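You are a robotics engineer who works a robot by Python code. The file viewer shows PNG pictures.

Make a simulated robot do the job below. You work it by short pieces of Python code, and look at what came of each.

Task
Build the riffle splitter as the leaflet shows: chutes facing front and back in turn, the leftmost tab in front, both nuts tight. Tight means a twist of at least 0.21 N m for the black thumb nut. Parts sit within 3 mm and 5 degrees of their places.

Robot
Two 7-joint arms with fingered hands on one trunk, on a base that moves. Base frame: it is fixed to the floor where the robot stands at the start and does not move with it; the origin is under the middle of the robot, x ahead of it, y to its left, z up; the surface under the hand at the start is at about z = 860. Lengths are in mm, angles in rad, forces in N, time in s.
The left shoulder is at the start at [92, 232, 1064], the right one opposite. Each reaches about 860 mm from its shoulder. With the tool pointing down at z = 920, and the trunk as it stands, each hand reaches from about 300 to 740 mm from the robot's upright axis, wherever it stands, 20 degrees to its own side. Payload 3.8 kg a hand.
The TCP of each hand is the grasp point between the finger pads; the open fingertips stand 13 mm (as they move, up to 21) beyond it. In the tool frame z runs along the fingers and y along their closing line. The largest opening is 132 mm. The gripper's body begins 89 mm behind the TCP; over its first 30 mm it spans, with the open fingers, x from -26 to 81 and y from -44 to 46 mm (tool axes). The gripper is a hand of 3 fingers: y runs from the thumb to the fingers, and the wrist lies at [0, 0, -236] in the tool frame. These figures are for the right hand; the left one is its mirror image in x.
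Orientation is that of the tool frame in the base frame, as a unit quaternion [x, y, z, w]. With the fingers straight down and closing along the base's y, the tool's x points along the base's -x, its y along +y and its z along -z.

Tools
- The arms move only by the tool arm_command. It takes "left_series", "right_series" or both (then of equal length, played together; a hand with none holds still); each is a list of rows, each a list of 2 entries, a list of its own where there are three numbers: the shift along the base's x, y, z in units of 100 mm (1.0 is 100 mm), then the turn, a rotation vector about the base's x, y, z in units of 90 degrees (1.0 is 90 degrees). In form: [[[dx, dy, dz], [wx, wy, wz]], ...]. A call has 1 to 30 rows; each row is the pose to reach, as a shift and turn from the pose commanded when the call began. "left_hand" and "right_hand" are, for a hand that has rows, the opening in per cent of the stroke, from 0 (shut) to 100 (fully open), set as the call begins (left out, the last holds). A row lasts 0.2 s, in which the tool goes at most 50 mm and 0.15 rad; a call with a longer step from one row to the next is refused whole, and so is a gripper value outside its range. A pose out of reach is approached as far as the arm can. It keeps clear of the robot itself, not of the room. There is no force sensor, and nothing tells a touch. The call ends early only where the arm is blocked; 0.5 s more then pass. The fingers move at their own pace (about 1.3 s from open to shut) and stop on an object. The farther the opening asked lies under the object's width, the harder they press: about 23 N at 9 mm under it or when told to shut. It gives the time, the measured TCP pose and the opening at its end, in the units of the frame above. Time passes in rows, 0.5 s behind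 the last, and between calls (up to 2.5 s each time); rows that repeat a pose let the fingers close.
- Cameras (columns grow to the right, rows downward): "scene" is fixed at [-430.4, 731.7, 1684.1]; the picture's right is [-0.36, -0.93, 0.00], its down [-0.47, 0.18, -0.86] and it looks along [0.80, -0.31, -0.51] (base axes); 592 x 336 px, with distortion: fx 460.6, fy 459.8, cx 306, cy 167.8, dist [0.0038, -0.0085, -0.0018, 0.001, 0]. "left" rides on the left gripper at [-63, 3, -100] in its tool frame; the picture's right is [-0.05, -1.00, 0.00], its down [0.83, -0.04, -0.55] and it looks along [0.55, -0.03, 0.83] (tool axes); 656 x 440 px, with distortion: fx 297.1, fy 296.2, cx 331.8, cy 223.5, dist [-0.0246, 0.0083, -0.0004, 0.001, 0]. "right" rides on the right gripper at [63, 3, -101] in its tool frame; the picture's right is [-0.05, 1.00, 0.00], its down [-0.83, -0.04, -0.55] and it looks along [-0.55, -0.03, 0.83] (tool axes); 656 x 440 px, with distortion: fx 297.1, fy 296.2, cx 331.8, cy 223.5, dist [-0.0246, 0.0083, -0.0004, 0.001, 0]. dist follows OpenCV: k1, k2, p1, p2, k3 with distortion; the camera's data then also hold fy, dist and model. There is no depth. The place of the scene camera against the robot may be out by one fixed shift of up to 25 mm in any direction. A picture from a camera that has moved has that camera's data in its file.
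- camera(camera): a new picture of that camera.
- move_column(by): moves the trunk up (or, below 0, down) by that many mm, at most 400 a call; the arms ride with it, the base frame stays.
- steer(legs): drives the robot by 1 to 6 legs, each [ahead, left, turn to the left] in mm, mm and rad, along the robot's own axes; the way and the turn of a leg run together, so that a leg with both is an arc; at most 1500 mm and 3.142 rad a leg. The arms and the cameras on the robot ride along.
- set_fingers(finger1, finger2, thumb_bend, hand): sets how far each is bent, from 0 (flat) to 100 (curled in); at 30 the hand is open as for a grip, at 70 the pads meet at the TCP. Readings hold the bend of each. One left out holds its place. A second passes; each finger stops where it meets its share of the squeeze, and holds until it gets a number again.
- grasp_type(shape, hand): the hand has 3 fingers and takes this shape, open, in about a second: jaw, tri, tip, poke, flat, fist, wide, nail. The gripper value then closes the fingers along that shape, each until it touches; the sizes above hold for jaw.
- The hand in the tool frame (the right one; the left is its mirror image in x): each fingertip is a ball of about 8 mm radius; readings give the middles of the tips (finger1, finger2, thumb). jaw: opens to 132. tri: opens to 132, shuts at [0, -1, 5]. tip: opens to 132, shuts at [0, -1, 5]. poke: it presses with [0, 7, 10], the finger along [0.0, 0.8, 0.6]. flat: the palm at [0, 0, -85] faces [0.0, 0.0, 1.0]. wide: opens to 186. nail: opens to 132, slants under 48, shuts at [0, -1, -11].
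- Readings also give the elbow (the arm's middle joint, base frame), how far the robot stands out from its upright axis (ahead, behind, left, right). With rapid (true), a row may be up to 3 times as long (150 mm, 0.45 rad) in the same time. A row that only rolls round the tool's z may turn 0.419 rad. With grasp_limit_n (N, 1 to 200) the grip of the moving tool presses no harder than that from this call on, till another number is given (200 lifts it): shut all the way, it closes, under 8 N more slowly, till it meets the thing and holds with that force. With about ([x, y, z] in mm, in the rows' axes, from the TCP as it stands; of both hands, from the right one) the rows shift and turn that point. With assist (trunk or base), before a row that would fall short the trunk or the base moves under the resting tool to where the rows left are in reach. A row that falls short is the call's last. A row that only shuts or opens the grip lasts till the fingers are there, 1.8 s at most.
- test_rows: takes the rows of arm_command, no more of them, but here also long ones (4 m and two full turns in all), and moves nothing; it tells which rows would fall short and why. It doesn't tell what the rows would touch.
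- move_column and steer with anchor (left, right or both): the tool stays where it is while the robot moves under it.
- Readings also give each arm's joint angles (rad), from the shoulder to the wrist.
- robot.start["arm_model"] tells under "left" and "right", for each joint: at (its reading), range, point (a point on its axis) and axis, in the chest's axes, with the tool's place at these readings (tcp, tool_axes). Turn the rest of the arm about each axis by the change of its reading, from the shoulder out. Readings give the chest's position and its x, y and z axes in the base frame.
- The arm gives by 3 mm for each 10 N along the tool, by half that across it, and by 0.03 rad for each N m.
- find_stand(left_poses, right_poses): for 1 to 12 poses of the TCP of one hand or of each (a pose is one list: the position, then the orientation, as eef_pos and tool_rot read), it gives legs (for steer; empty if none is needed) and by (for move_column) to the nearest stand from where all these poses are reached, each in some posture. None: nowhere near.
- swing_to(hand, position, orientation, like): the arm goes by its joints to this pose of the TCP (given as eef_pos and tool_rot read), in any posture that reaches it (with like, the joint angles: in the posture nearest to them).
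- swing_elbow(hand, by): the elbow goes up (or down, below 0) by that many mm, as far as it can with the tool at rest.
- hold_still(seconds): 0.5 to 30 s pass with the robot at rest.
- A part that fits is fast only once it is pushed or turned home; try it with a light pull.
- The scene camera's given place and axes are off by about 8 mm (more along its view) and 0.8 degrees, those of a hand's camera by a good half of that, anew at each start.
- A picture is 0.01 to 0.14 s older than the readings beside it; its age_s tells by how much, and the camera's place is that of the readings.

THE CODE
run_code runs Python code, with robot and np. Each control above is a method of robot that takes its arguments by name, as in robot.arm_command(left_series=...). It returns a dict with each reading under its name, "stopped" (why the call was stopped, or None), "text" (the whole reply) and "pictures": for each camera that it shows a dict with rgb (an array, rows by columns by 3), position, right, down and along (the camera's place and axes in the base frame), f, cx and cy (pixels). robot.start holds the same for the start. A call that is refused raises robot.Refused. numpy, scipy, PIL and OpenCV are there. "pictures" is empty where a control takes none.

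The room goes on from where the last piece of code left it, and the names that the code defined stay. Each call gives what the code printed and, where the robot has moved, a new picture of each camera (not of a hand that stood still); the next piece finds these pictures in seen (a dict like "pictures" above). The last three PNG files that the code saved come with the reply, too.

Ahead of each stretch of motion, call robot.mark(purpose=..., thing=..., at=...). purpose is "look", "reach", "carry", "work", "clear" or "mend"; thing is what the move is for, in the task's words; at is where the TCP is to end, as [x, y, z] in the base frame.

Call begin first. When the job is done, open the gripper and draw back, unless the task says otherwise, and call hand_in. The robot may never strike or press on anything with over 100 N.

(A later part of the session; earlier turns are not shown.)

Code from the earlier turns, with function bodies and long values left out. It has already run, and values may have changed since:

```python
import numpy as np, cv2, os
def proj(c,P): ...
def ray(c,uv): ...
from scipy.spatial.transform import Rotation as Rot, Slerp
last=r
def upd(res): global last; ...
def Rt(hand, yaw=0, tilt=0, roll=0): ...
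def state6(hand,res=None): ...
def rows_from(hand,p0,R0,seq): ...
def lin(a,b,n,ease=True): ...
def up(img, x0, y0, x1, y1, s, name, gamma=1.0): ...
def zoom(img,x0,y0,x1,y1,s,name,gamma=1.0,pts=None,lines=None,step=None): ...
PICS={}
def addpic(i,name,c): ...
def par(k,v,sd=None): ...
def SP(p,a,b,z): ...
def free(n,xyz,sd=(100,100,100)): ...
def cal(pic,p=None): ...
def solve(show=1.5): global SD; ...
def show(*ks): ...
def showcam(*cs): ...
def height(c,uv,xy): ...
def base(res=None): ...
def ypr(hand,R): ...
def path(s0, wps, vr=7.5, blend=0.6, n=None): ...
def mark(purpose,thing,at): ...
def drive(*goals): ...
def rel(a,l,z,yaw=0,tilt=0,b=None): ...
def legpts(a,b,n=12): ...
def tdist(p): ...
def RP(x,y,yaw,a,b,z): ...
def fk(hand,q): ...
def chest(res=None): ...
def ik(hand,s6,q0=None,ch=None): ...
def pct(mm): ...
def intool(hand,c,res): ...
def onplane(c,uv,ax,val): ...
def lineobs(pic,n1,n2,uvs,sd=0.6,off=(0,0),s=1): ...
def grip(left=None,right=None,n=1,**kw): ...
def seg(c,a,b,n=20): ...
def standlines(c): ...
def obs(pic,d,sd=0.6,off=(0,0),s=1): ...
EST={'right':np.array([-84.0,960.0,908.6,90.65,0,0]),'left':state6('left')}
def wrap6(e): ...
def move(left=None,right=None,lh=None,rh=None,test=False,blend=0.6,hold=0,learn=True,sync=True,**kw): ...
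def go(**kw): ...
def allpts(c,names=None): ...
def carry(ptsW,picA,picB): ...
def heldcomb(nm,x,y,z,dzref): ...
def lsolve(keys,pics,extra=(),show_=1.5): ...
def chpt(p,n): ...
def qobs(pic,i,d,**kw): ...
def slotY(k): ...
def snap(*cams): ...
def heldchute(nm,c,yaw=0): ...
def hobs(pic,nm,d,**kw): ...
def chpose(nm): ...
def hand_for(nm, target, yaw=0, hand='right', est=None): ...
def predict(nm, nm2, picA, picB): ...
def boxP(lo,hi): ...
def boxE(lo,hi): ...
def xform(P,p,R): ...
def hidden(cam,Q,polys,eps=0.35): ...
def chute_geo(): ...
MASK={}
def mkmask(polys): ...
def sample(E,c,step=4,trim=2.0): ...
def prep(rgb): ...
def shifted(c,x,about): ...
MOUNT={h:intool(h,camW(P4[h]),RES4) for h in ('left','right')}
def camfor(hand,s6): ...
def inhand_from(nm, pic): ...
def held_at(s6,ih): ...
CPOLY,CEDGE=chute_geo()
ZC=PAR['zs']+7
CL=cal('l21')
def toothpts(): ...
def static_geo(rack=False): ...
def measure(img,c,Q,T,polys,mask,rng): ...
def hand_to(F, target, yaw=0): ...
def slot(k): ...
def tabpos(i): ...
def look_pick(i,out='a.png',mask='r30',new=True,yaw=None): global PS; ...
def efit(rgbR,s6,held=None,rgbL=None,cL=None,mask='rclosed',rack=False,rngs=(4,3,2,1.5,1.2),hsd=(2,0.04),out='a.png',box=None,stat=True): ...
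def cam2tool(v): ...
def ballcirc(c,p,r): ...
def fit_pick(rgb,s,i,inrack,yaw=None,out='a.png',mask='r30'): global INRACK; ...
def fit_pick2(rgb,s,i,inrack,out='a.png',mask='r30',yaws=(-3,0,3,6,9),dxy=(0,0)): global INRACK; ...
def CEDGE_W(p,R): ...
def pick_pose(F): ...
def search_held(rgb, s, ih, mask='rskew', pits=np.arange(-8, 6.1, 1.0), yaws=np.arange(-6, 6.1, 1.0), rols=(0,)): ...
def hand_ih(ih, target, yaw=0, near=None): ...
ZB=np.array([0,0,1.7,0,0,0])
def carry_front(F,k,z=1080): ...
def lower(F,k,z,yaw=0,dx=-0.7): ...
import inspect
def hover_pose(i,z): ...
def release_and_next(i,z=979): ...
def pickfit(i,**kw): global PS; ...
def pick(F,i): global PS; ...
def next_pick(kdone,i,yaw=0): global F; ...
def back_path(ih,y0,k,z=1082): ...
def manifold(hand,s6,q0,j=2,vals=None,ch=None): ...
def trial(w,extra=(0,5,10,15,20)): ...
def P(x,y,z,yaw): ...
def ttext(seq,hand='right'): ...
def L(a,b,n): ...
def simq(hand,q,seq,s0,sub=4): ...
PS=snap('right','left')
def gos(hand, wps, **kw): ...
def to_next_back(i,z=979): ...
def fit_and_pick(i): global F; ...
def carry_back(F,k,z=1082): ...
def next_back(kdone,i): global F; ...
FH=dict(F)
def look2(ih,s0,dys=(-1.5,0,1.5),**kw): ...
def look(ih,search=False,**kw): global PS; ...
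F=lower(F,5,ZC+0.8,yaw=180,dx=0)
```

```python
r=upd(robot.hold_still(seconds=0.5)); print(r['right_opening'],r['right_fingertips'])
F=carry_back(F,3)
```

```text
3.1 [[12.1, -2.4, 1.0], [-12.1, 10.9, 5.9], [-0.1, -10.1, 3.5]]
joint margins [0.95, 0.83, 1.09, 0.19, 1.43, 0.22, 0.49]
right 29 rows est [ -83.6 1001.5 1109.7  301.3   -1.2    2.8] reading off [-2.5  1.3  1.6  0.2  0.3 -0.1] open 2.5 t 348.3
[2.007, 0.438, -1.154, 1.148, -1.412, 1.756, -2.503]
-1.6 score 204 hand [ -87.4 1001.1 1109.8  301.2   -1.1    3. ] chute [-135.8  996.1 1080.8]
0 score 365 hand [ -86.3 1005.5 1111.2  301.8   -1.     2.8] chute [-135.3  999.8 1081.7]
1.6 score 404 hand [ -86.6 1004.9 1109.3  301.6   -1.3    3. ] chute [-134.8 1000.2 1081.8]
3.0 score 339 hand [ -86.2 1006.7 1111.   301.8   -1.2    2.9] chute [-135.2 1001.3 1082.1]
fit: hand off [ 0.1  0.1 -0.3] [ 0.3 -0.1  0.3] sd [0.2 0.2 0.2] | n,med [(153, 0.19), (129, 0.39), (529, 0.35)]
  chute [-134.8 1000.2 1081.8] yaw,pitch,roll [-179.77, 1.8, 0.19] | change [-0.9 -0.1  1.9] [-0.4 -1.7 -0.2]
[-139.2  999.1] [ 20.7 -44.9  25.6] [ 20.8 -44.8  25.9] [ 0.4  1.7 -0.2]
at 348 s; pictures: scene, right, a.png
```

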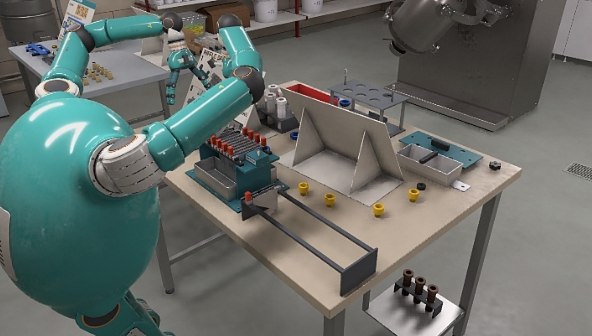

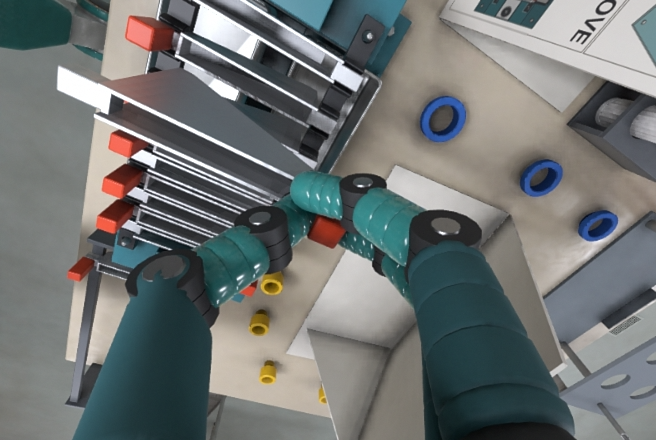

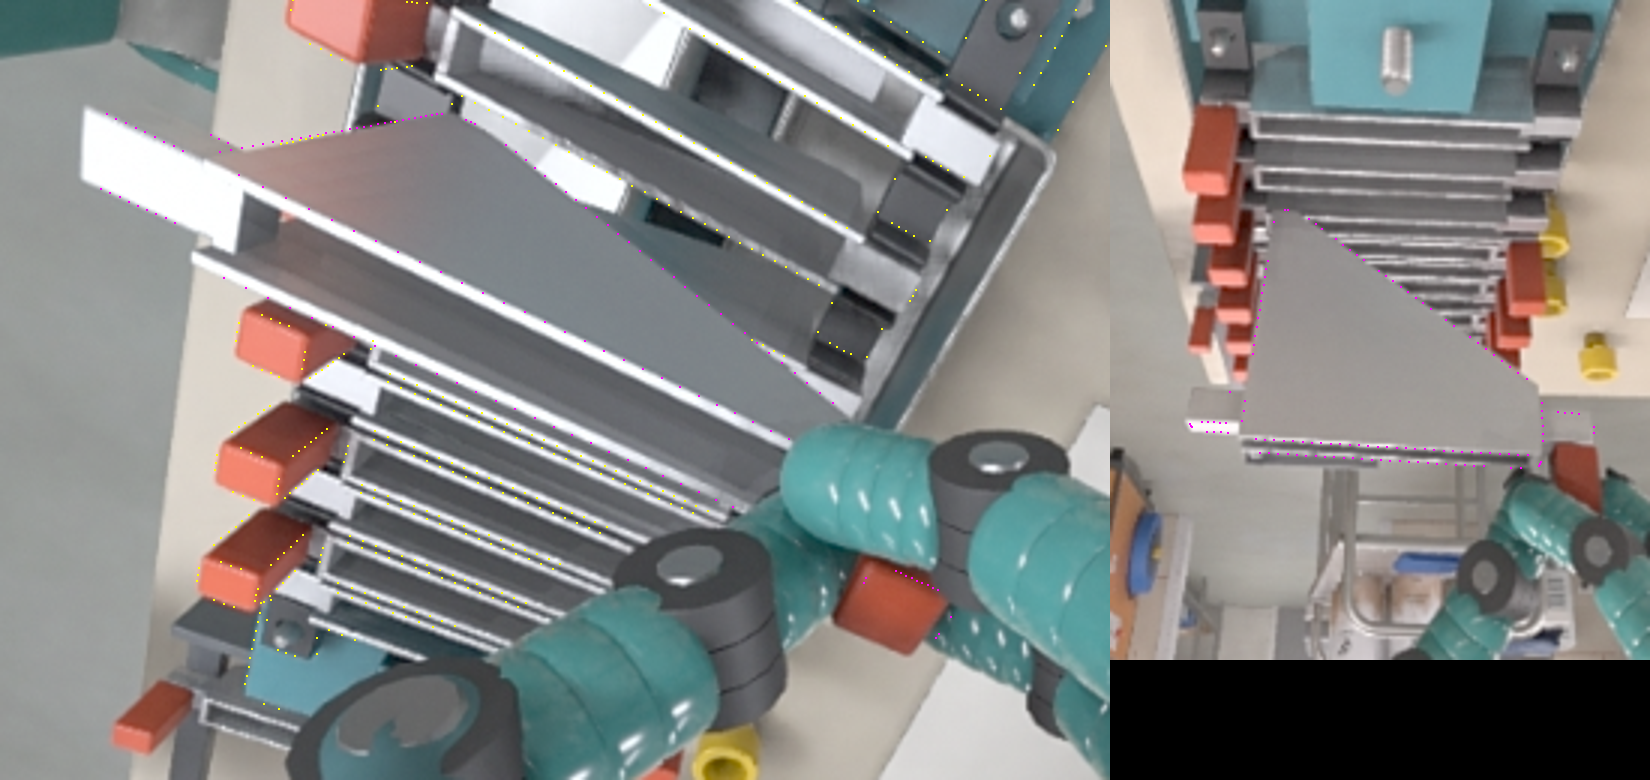

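```python
def refit_held(F,das=(-3,-1.5,0,1.5,3),dzs=(-2,0,2),pts=(-2,0,2)):
    import io,contextlib
    res=[]; I=prep(PS['right']['rgb']); IL=prep(PS['left']['rgb'])
    for da in das:
      for dz in dzs:
        for pt in pts:
            R=F['R']@Rot.from_euler('y',pt,degrees=True).as_matrix(); p=F['p']+F['R']@[da,0,dz]
            with contextlib.redirect_stdout(io.StringIO()):
                G=efit(PS['right']['rgb'],F['hand'],(p,R),PS['left']['rgb'],CL,mask='rskew',out=None,rngs=(3,2,1.2))
            sc=0; polys=[xform(P,G['p'],G['R']) for P in CPOLY]
            for c,Im,m in ((G['cam'],I,'rskew'),(CL,IL,'lopen')):
                Q,T,_=sample(CEDGE_W(G['p'],G['R']),c,3); ok,uv,nr,w=measure(Im,c,Q,T,polys,MASK[m],1.5)
                e=((proj(c,Q)-uv)*nr).sum(1); sc+=(w*np.exp(-e**2/0.8))[ok].sum()
            res.append((sc,G))
    res.sort(key=lambda r:-r[0])
    for sc,G in res[:4]: print('%.0f'%sc,G['p'],np.round(Rot.from_matrix(G['R']).as_euler('ZYX',degrees=True),2))
    G=res[0][1]
    return efit(PS['right']['rgb'],G['hand'],(G['p'],G['R']),PS['left']['rgb'],CL,mask='rskew',rngs=(2,1.5,1.2),box=(30,30,400,290))
F=refit_held(F,das=(0,1.5,3),dzs=(-2,0),pts=(0,1.5))
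```

```text
263 [-135.4  999.5 1080.1] [-179.5    2.    -0.3]
263 [-135.4  999.5 1080.1] [-179.5    2.    -0.3]
261 [-135.4  999.5 1080.1] [-179.5    2.1   -0.3]
261 [-135.4  999.5 1080.1] [-179.5    2.1   -0.3]
fit: hand off [ 0. -0.  0.] [ 0.  0. -0.] sd [0.2 0.2 0.2] | n,med [(170, 0.23), (132, 0.29), (530, 0.36)]
  chute [-135.4  999.4 1080.1] yaw,pitch,roll [-179.52, 1.98, -0.33] | change [-0. -0. -0.] [ 0.  0. -0.]
at 348 s; pictures: a.png
```

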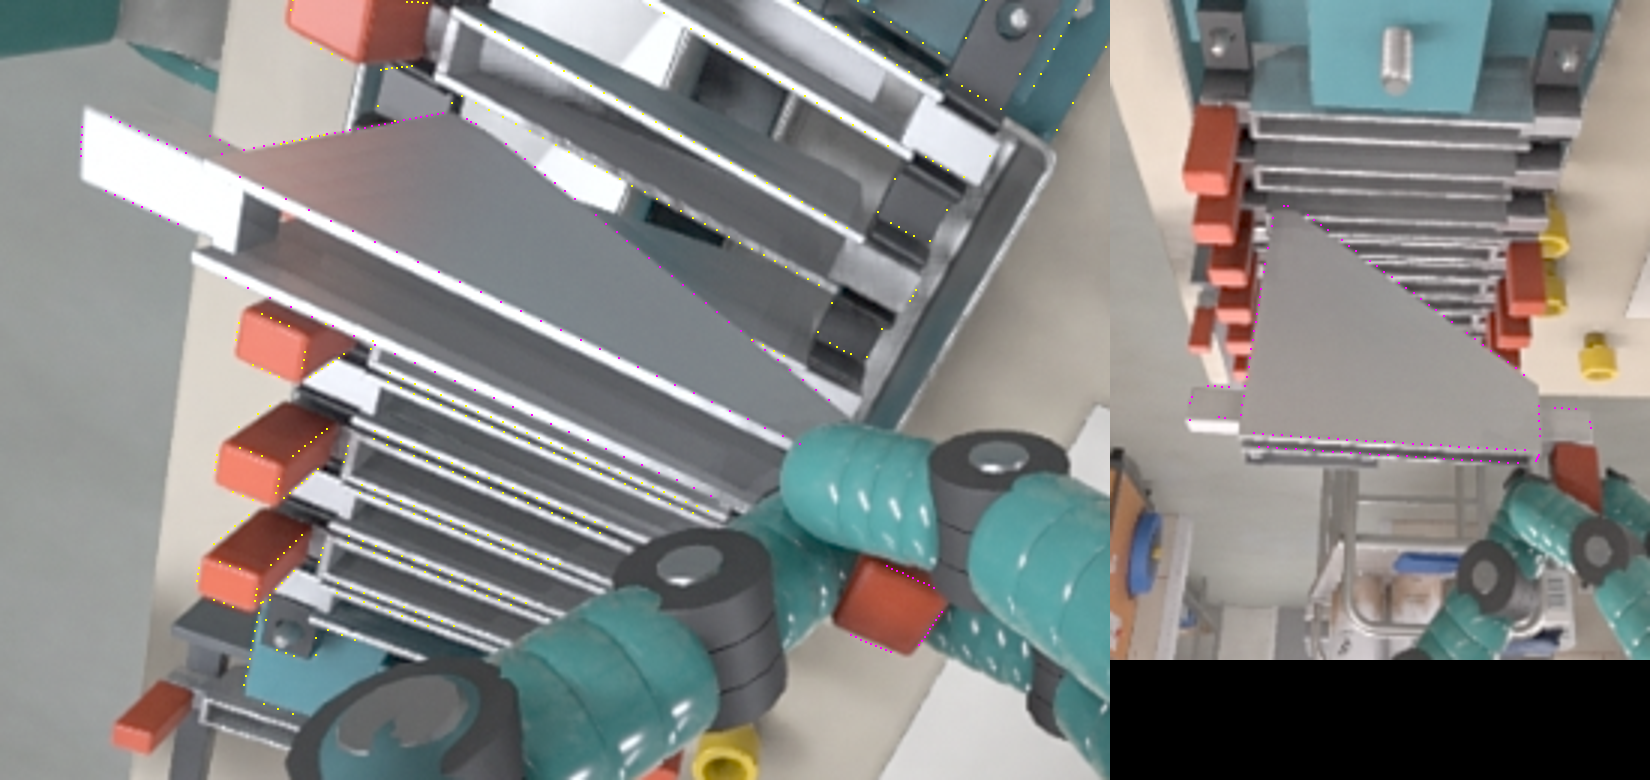

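```python
FH=dict(F); F=lower(F,3,1019,yaw=180)
print(F['inhand'][0],FH['inhand'][0],np.degrees(Rot.from_matrix(FH['inhand'][1].T@F['inhand'][1]).as_rotvec()))
```

```text
right 8 rows est [ -88.5 1004.2 1046.6  301.1   -2.1    1.2] reading off [ 0.8 -2.2  1.9 -0.2  0.5 -0.6] open 2.5 t 350.4
-1.6 score 385 hand [ -88.2 1003.2 1047.7  301.3   -2.4    1.1] chute [-138.2  998.3 1020.9]
0 score 471 hand [ -88.  1004.7 1046.4  301.2   -2.     0.8] chute [-138.   999.4 1018.9]
1.6 score 472 hand [ -88.  1004.7 1046.4  301.2   -1.9    0.8] chute [-138.   999.4 1018.9]
3.0 score 370 hand [ -87.6 1006.3 1045.9  301.    -1.8    0.7] chute [-137.7 1001.6 1019.6]
fit: hand off [ 0.3 -0.4 -0.2] [-0.1  0.1  0.1] sd [0.1 0.1 0.1] | n,med [(131, 0.37), (76, 0.26), (642, 0.37)]
  chute [-138.   999.4 1018.9] yaw,pitch,roll [-179.99, -0.37, -0.07] | change [ 0.1 -0.3 -0.3] [ 0.4  0.1 -0.1]
slot [-139.2  999.1]
[ 20.4 -45.9  27.6] [ 20.5 -45.9  27.4] [-0.4 -0.1 -0.1]
at 350 s; pictures: scene, right, a.png
```

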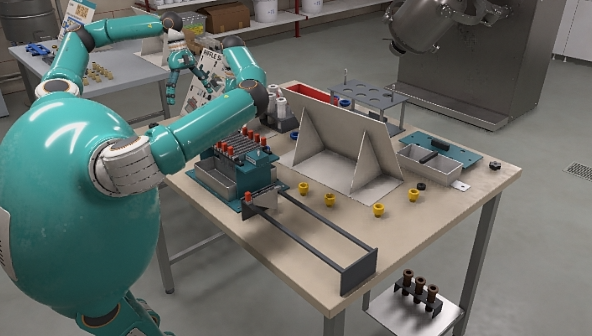

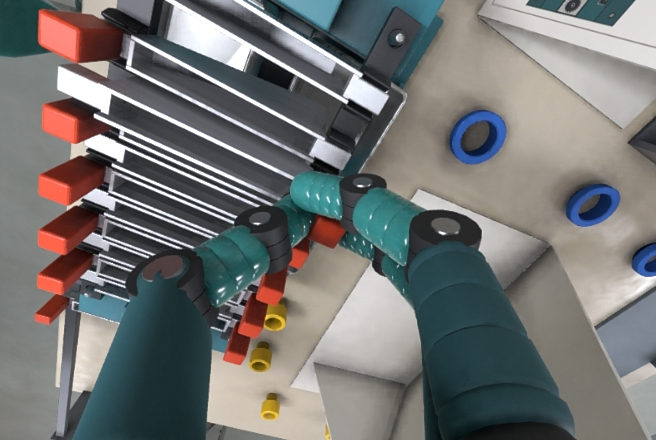

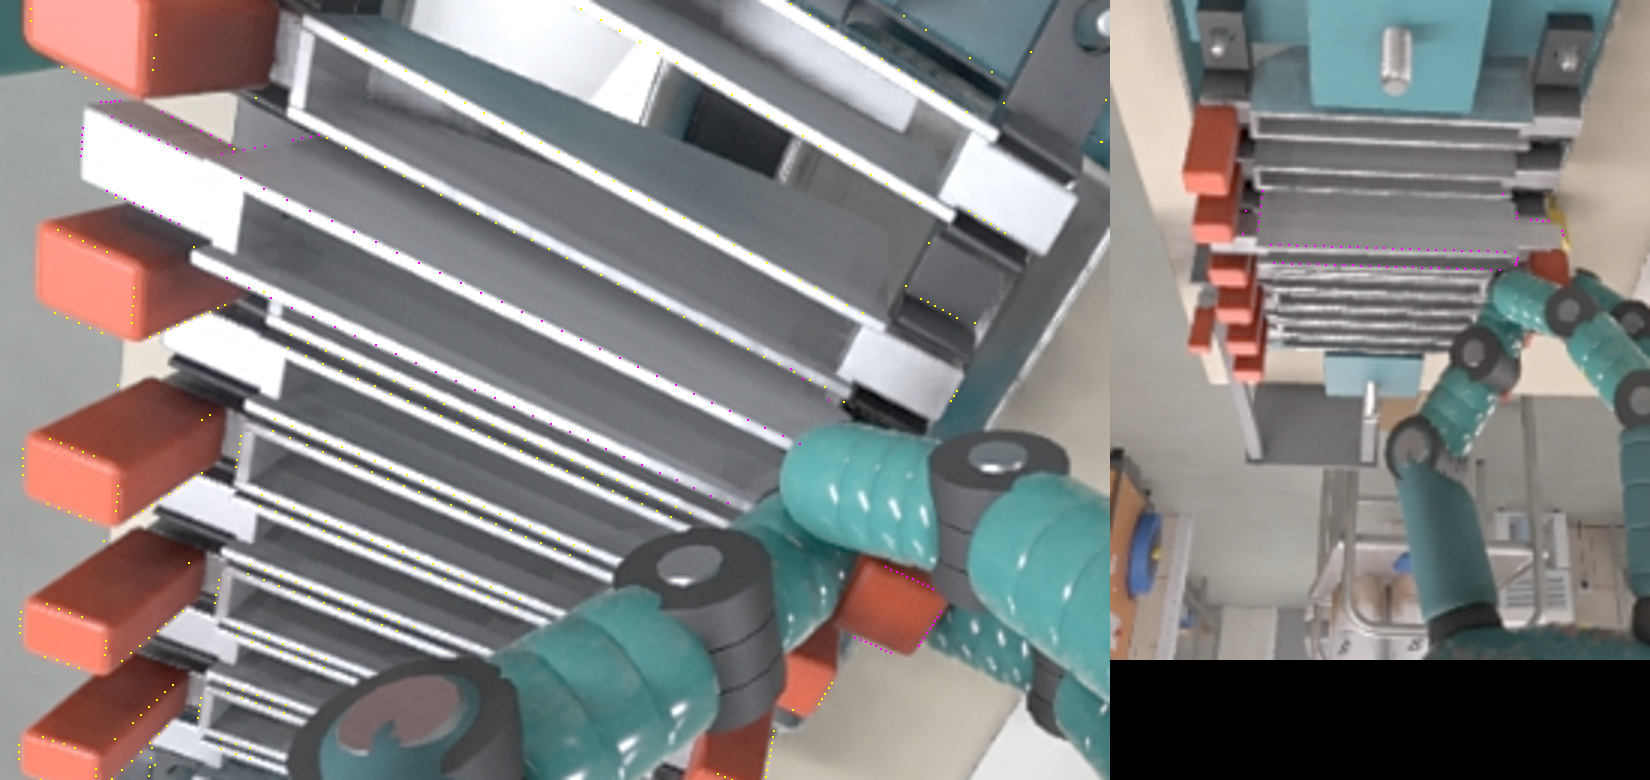

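```python
F=lower(F,3,ZC+0.8,yaw=180,dx=0)
```

```text
right 6 rows est [ -89.3 1004.5 1025.1  301.2   -1.7    1.1] reading off [ 2.2 -3.6  4.7 -0.3 -0.1  0. ] open 2.5 t 352.0
-1.6 score 336 hand [ -88.8 1002.5 1026.5  301.    -2.1    1.1] chute [-138.8  997.1  998.1]
0 score 463 hand [ -89.3 1004.2 1026.3  301.2   -1.9    1.3] chute [-139.2  999.   998.6]
1.6 score 461 hand [ -89.2 1004.2 1026.2  301.2   -2.     1.2] chute [-139.2  999.   998.6]
3.0 score 361 hand [ -89.  1005.7 1025.7  301.    -1.7    1.2] chute [-139.  1000.2  998.5]
fit: hand off [-0.7  0.9  0.2] [ 0.3 -0.   0.1] sd [0.1 0.1 0.1] | n,med [(114, 0.25), (55, 0.34), (652, 0.39)]
  chute [-139.2  999.   998.6] yaw,pitch,roll [-179.85, 0.45, -0.13] | change [-0.3  0.2  0.6] [-0.2 -0.4  0.1]
slot [-139.2  999.1]
at 352 s; pictures: scene, right, a.png
```

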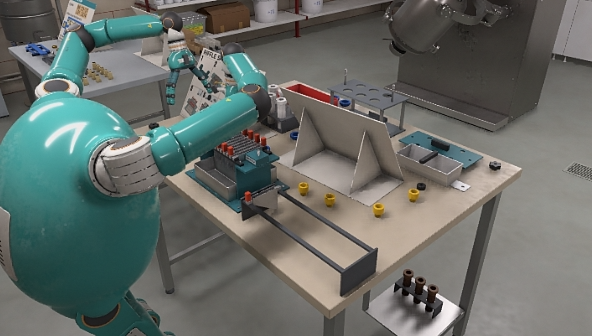

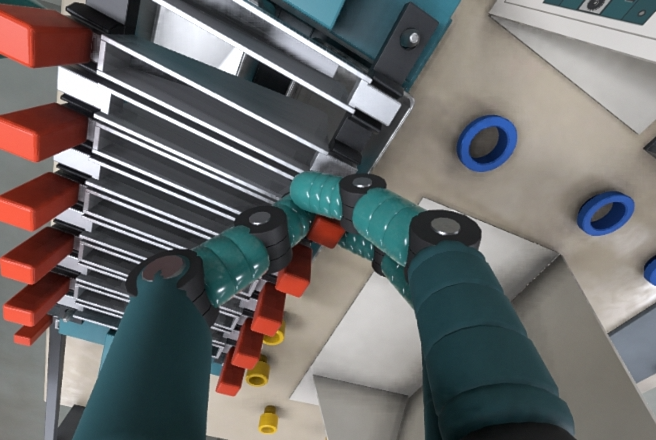

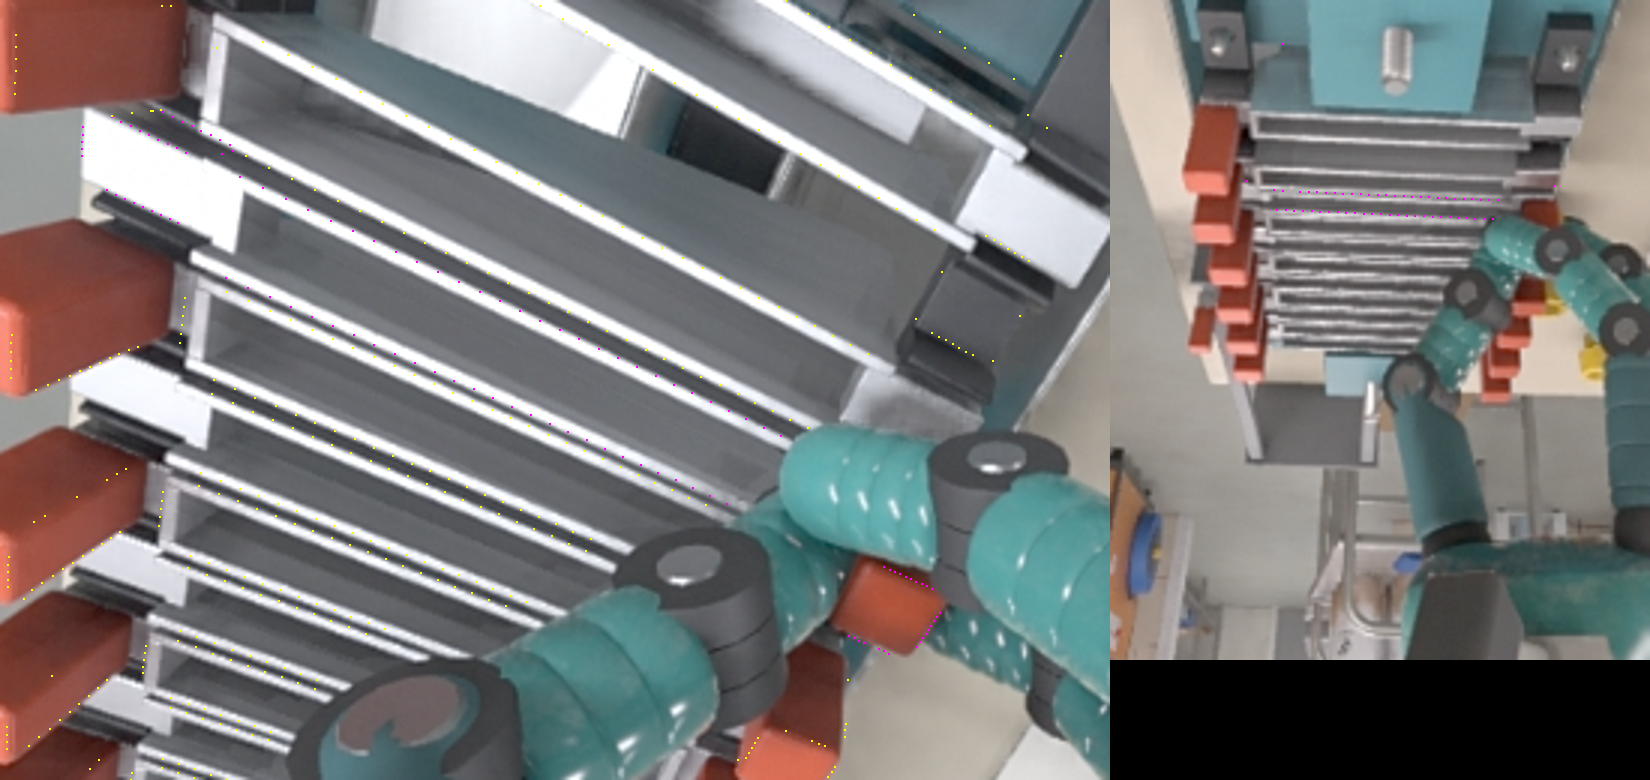

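```python
next_back(3,11)
```

```text
right [ -88.4 1002.2 1027.5  -59.1   -1.8    1.1] open 30.1 [[12.1, 22.5, 3.9], [-11.5, 23.5, 4.7], [-0.2, -24.8, 3.9]] None t 353.5
joint margins [1.02, 0.84, 1.18, 0.19, 1.4, 0.27, 0.54]
right 27 rows est [-238.4  733.7  979.   118.     0.     0. ] reading off [-2.  -0.7  1.2 -0.3  0.4  0.1] open 30.2 t 359.4
fit: hand off [-0.1 -0.   0.1] [-0.  0. -0.] sd [0.2 0.3 0.2] | n,med [(259, 0.26), (128, 0.13)]
  chute [-189.1  740.1  932.8] yaw,pitch,roll [0.02, 0.04, -0.02] | change [-0.4  0.5 -0. ] [-0.   0.  -0.5]
  tab top in tool frame [-8.6  0.7 11. ] hand [-238.9  732.8  978.7  117.7    0.3    0.1]
right 4 rows est [-238.8  734.2  961.8  118.     0.     0. ] reading off [-1.2  0.1  1.3 -0.3  0.4 -0. ] open 30.2 t 360.5
right [-240.2  734.3  963.   117.7    0.3    0. ] open 5.0 [[11.7, -2.6, 1.1], [-12.0, 12.7, 4.9], [0.1, -7.8, 2.0]] None t 362.6
fit: hand off [ 1.5  0.2 -0.2] [ 0.1  0.1 -0. ] sd [0.3 0.5 0.2] | n,med [(173, 0.29), (73, 0.34)]
  chute [-188.5  736.6  936.6] yaw,pitch,roll [-3.14, -2.07, 2.57] | change [-0.3 -1.7  1.8] [ 2.5 -1.2 -0.1]
[-237.8  734.5  961.5  117.9    0.3    0. ] [ 21.3 -44.6  24.7] [ 20.4 -44.1  26.3] [-0.4 -0.4  0.3]
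at 363 s; pictures: scene, right, b.png, a.png
```

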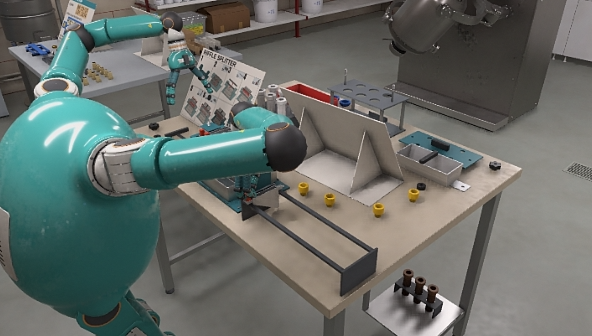

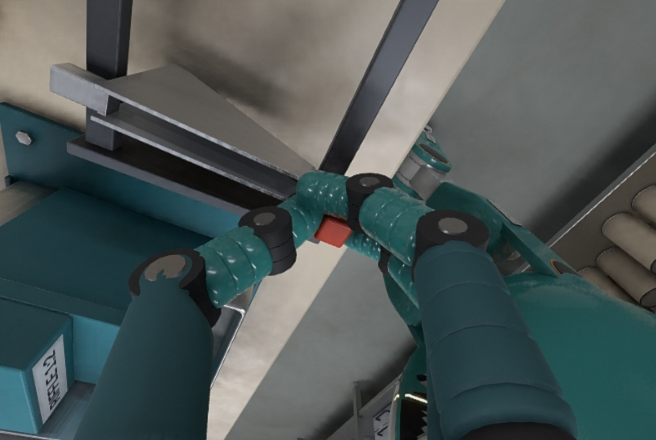

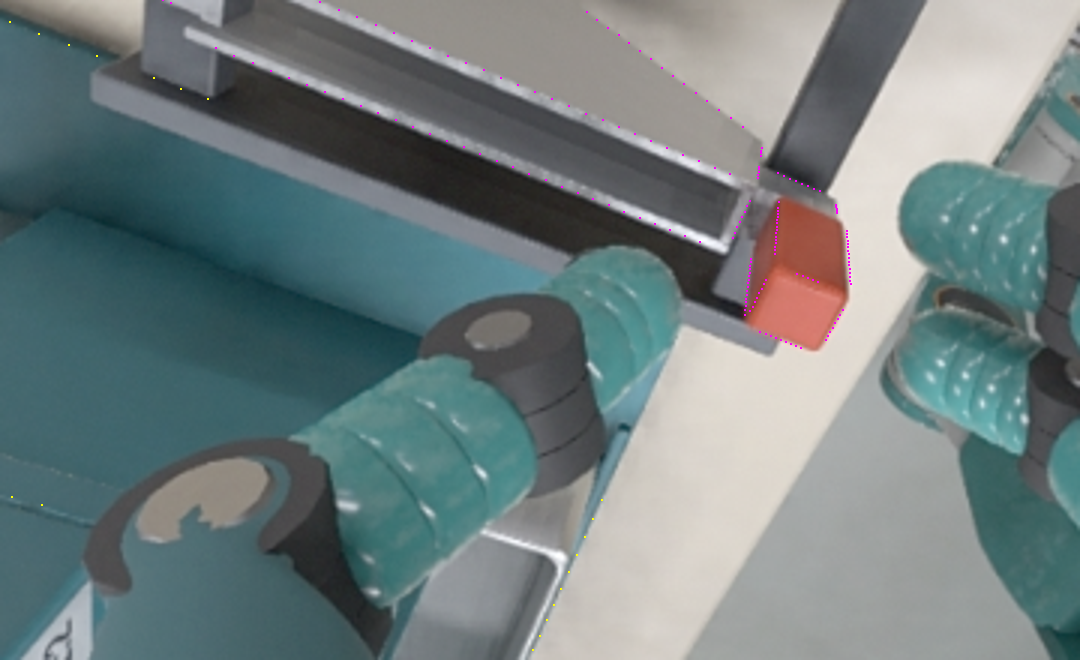

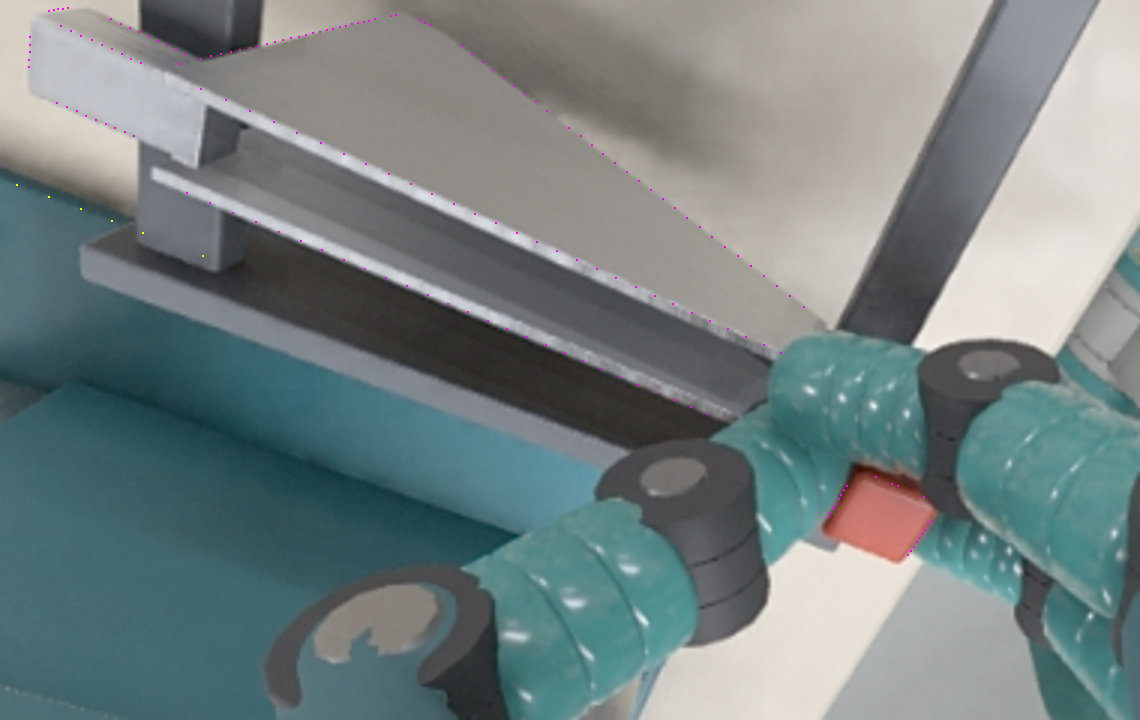

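```python
F['hand']=(F['hand']+EST['right'])/2
F=carry_back(F,1)
```

```text
joint margins [0.92, 0.73, 1.13, 0.2, 1.41, 0.21, 0.47]
right 29 rows est [ -83.6 1033.5 1109.7  301.3   -1.2    2.8] reading off [-2.3 -0.3  0.7 -0.1  0.1 -0. ] open 2.4 t 368.9
[2.044, 0.339, -1.176, 1.023, -1.408, 1.742, -2.522]
-1.6 score 350 hand [ -86.8 1035.7 1110.5  301.3   -1.2    3. ] chute [-133.7 1031.2 1079.1]
0 score 350 hand [ -86.7 1036.6 1110.8  301.3   -1.1    2.9] chute [-133.6 1032.  1079.3]
1.6 score 429 hand [ -86.8 1036.7 1109.5  301.4   -1.3    3. ] chute [-133.6 1032.2 1078. ]
3.0 score 429 hand [ -86.8 1036.7 1109.5  301.4   -1.3    3. ] chute [-133.6 1032.2 1078. ]
fit: hand off [-0.2  0.4  0.2] [ 0.2 -0.1  0.2] sd [0.2 0.2 0.2] | n,med [(172, 0.23), (149, 0.28), (550, 0.32)]
  chute [-133.6 1032.2 1078. ] yaw,pitch,roll [-179.69, 2.84, 0.36] | change [ 0.2  0.2 -1.2] [-0.5  0.3  0.1]
[-139.2 1031.2] [ 19.8 -43.9  29.7] [ 20.8 -44.8  25.9] [0.5 2.7 0.1]
at 369 s; pictures: scene, right, a.png
```

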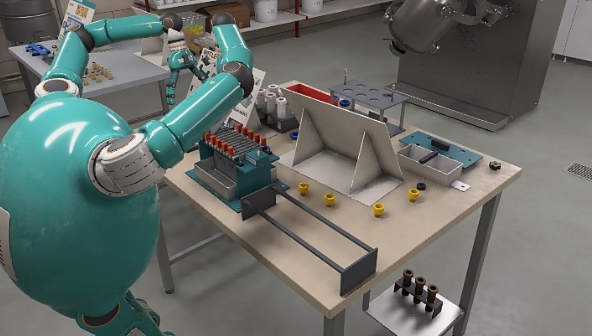

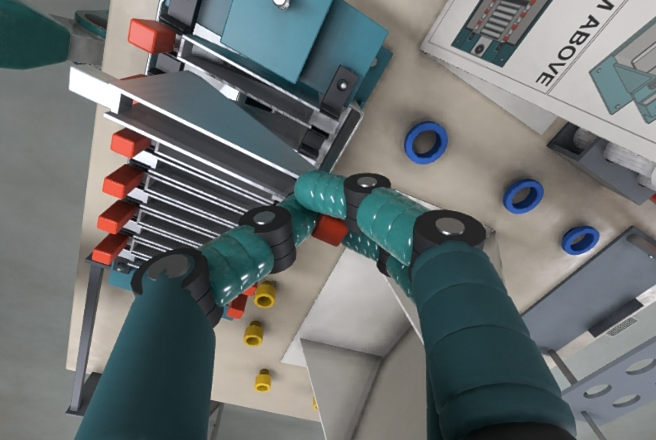

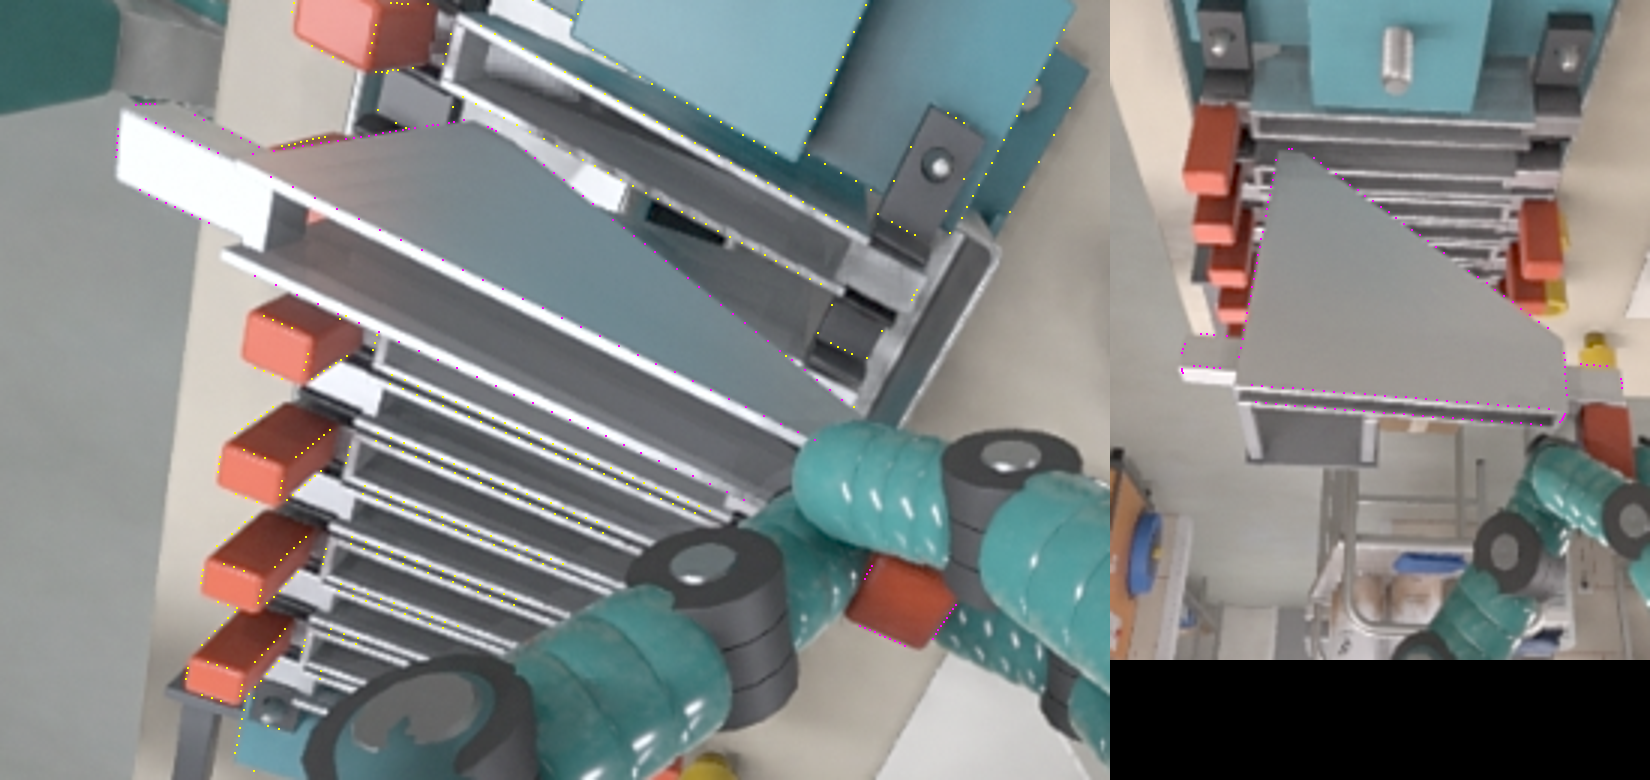

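```python
FH=dict(F); F['p']=F['p']+[0,0,3]; F=lower(F,1,1019,yaw=180)
print(F['inhand'][0],FH['inhand'][0],np.degrees(Rot.from_matrix(FH['inhand'][1].T@F['inhand'][1]).as_rotvec()))
```

```text
right 8 rows est [ -90.2 1035.3 1048.2  301.    -3.1    0.8] reading off [ 0.1 -2.8  1.3  0.  -0.  -0.3] open 1.0 t 370.9
-1.6 score 373 hand [ -90.5 1034.  1048.9  301.3   -3.3    0.7] chute [-138.1 1029.3 1018.1]
0 score 514 hand [ -90.4 1035.3 1047.9  301.3   -3.1    0.6] chute [-138.1 1031.1 1017.8]
1.6 score 515 hand [ -90.4 1035.3 1047.9  301.3   -3.1    0.6] chute [-138.1 1031.1 1017.7]
3.0 score 413 hand [ -90.4 1037.2 1047.9  301.3   -3.     0.6] chute [-138.8 1033.6 1018.9]
fit: hand off [-0.2 -0.6 -0.2] [-0.1  0.1  0.2] sd [0.1 0.1 0.1] | n,med [(122, 0.24), (90, 0.47), (692, 0.38)]
  chute [-138.1 1031.1 1017.7] yaw,pitch,roll [-179.66, 1.74, 0.83] | change [-0.3  0.5  0.7] [-0.7  0.1  0.1]
slot [-139.2 1031.2]
[ 19.5 -43.3  30.8] [ 19.8 -43.9  29.7] [0.7 1.9 0.1]
at 371 s; pictures: scene, right, a.png
```

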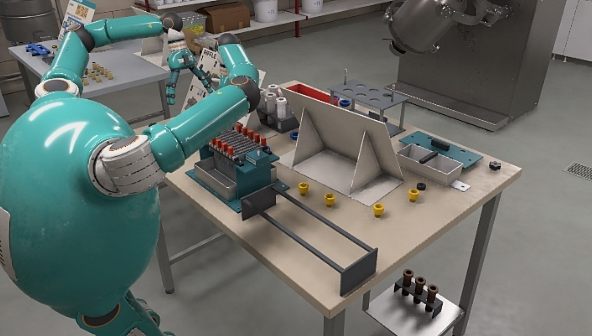

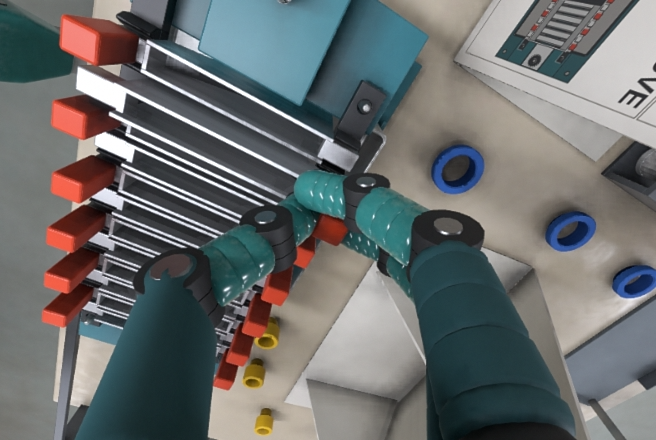

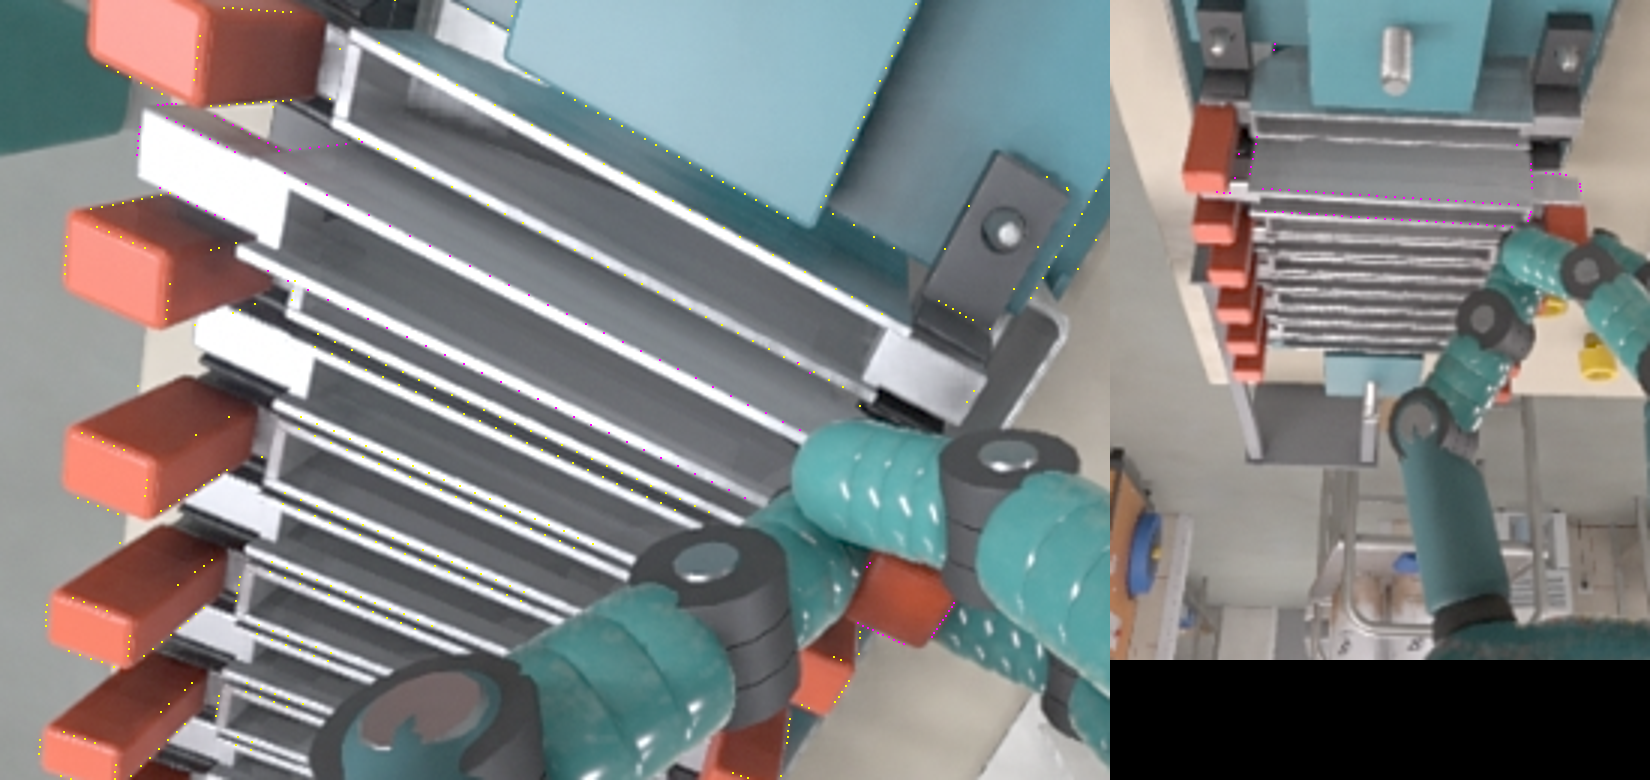

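```python
F=lower(F,1,ZC+0.8,yaw=180,dx=0)
```

```text
right 6 rows est [ -90.5 1034.7 1025.9  300.9   -4.7   -0.5] reading off [ 1.2 -3.6  3.8 -0.3  0.1  0.2] open 1.0 t 372.5
-1.6 score 384 hand [ -89.9 1032.9 1027.3  300.7   -4.6   -0.5] chute [-138.3 1028.4  997.2]
0 score 525 hand [ -89.9 1034.4 1027.2  300.6   -4.7   -0.5] chute [-138.3 1030.5  998. ]
1.6 score 524 hand [ -89.9 1034.4 1027.2  300.6   -4.7   -0.5] chute [-138.3 1030.5  998. ]
3.0 score 439 hand [ -90.  1036.2 1027.3  300.6   -4.7   -0.4] chute [-138.3 1032.8  999.2]
fit: hand off [0.2 0.9 0.5] [ 0.   0.1 -0.1] sd [0.1 0.1 0.1] | n,med [(113, 0.24), (67, 0.12), (731, 0.41)]
  chute [-138.3 1030.5  998. ] yaw,pitch,roll [179.62, -0.1, 0.7] | change [ 0.3 -0.3 -0.5] [-0.8  0.1 -0.1]
slot [-139.2 1031.2]
at 373 s; pictures: scene, right, a.png
```

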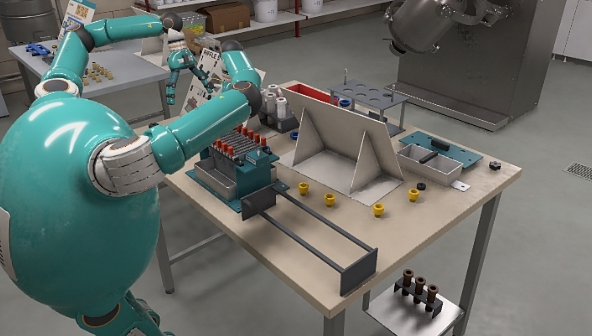

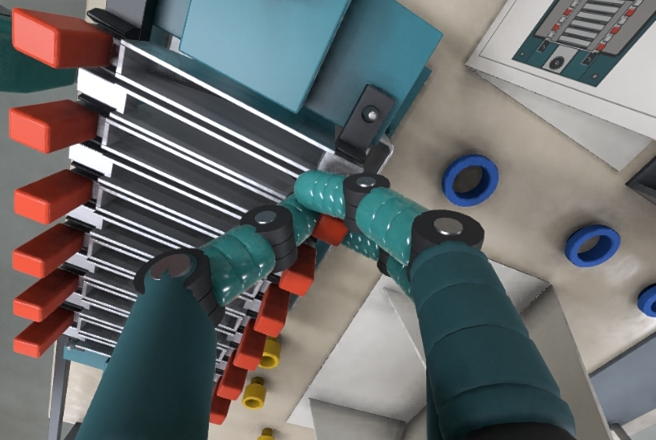

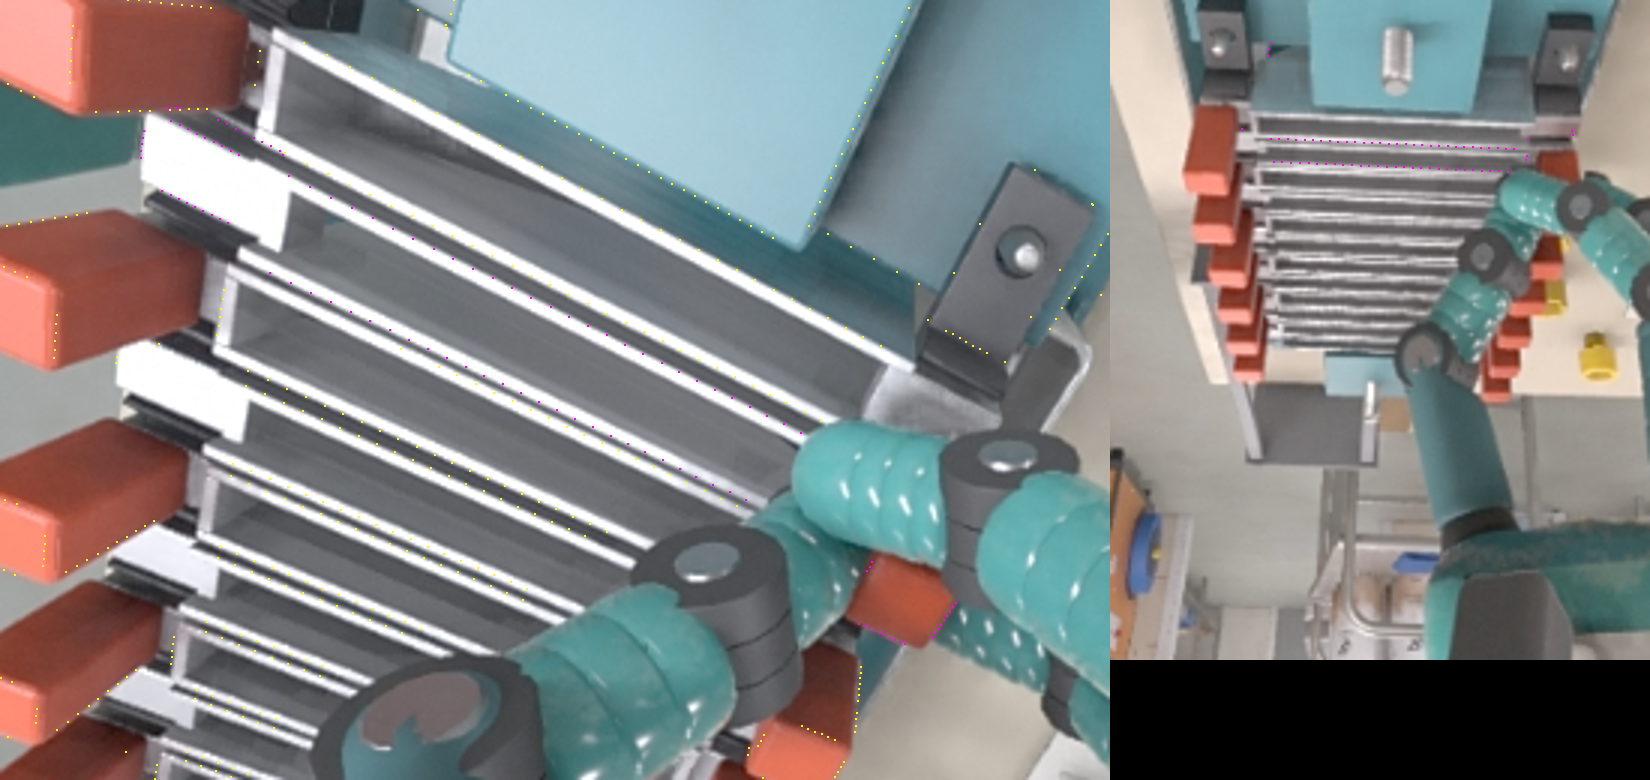

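```python
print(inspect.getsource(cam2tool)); print(MOUNT['right']); print(last['stands out'],last['trunk travel left (down, up)'])
c0=camfor('right',np.array([0,0,0,0,0,0.])); R0_=Rt('right',0,0,0)
def toolray(u,v):
    d=ray(c0,u,v); return R0_.T@c0['position'],R0_.T@np.array(d).ravel()
def onx(u,v,x):
    o,d=toolray(u,v); return o+d*(x-o[0])/d[0]
for nm,uv,x in (('thumb k1 open30',(228,220),8),('thumb k2 open30',(130,275),10),('f1 k1 open30',(430,180),20),('f1 k2 open30',(510,230),22),
                ('thumb k1 shut',(265,217),8),('thumb k2 shut',(167,268),10),('f1 k1 shut',(365,182),20),('f1 k2 shut',(447,226),22)):
    print(nm,[onx(*uv,x+d) for d in (-2,0,2)])
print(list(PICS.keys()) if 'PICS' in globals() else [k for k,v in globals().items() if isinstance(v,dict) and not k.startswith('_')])
```

```text
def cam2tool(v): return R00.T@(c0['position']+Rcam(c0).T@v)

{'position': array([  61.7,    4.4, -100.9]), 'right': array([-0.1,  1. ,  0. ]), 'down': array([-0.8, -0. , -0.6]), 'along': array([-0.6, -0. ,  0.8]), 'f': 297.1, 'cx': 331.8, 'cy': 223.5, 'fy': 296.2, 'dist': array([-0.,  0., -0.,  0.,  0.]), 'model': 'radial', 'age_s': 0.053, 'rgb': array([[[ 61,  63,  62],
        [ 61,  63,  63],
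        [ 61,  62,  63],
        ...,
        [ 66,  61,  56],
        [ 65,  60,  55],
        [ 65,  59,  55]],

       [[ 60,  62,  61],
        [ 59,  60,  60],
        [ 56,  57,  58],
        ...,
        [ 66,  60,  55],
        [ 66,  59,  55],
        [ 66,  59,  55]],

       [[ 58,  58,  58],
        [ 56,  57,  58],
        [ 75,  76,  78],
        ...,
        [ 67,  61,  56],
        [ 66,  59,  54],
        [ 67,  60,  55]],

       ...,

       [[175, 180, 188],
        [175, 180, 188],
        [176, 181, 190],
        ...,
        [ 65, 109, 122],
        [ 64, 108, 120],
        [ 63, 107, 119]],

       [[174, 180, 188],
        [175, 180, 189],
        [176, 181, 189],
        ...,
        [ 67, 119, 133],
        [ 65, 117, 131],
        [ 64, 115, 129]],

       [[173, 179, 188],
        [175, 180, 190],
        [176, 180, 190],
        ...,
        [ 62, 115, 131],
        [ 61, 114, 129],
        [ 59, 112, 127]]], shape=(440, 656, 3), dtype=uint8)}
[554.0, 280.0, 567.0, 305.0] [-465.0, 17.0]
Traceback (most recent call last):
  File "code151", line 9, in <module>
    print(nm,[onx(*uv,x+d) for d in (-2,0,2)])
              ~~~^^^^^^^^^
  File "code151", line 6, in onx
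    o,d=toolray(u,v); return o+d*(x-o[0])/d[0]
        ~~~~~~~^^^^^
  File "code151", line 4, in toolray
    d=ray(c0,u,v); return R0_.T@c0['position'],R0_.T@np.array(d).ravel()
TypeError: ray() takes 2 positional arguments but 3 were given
at 373 s; pictures: none, as the robot has not moved
```

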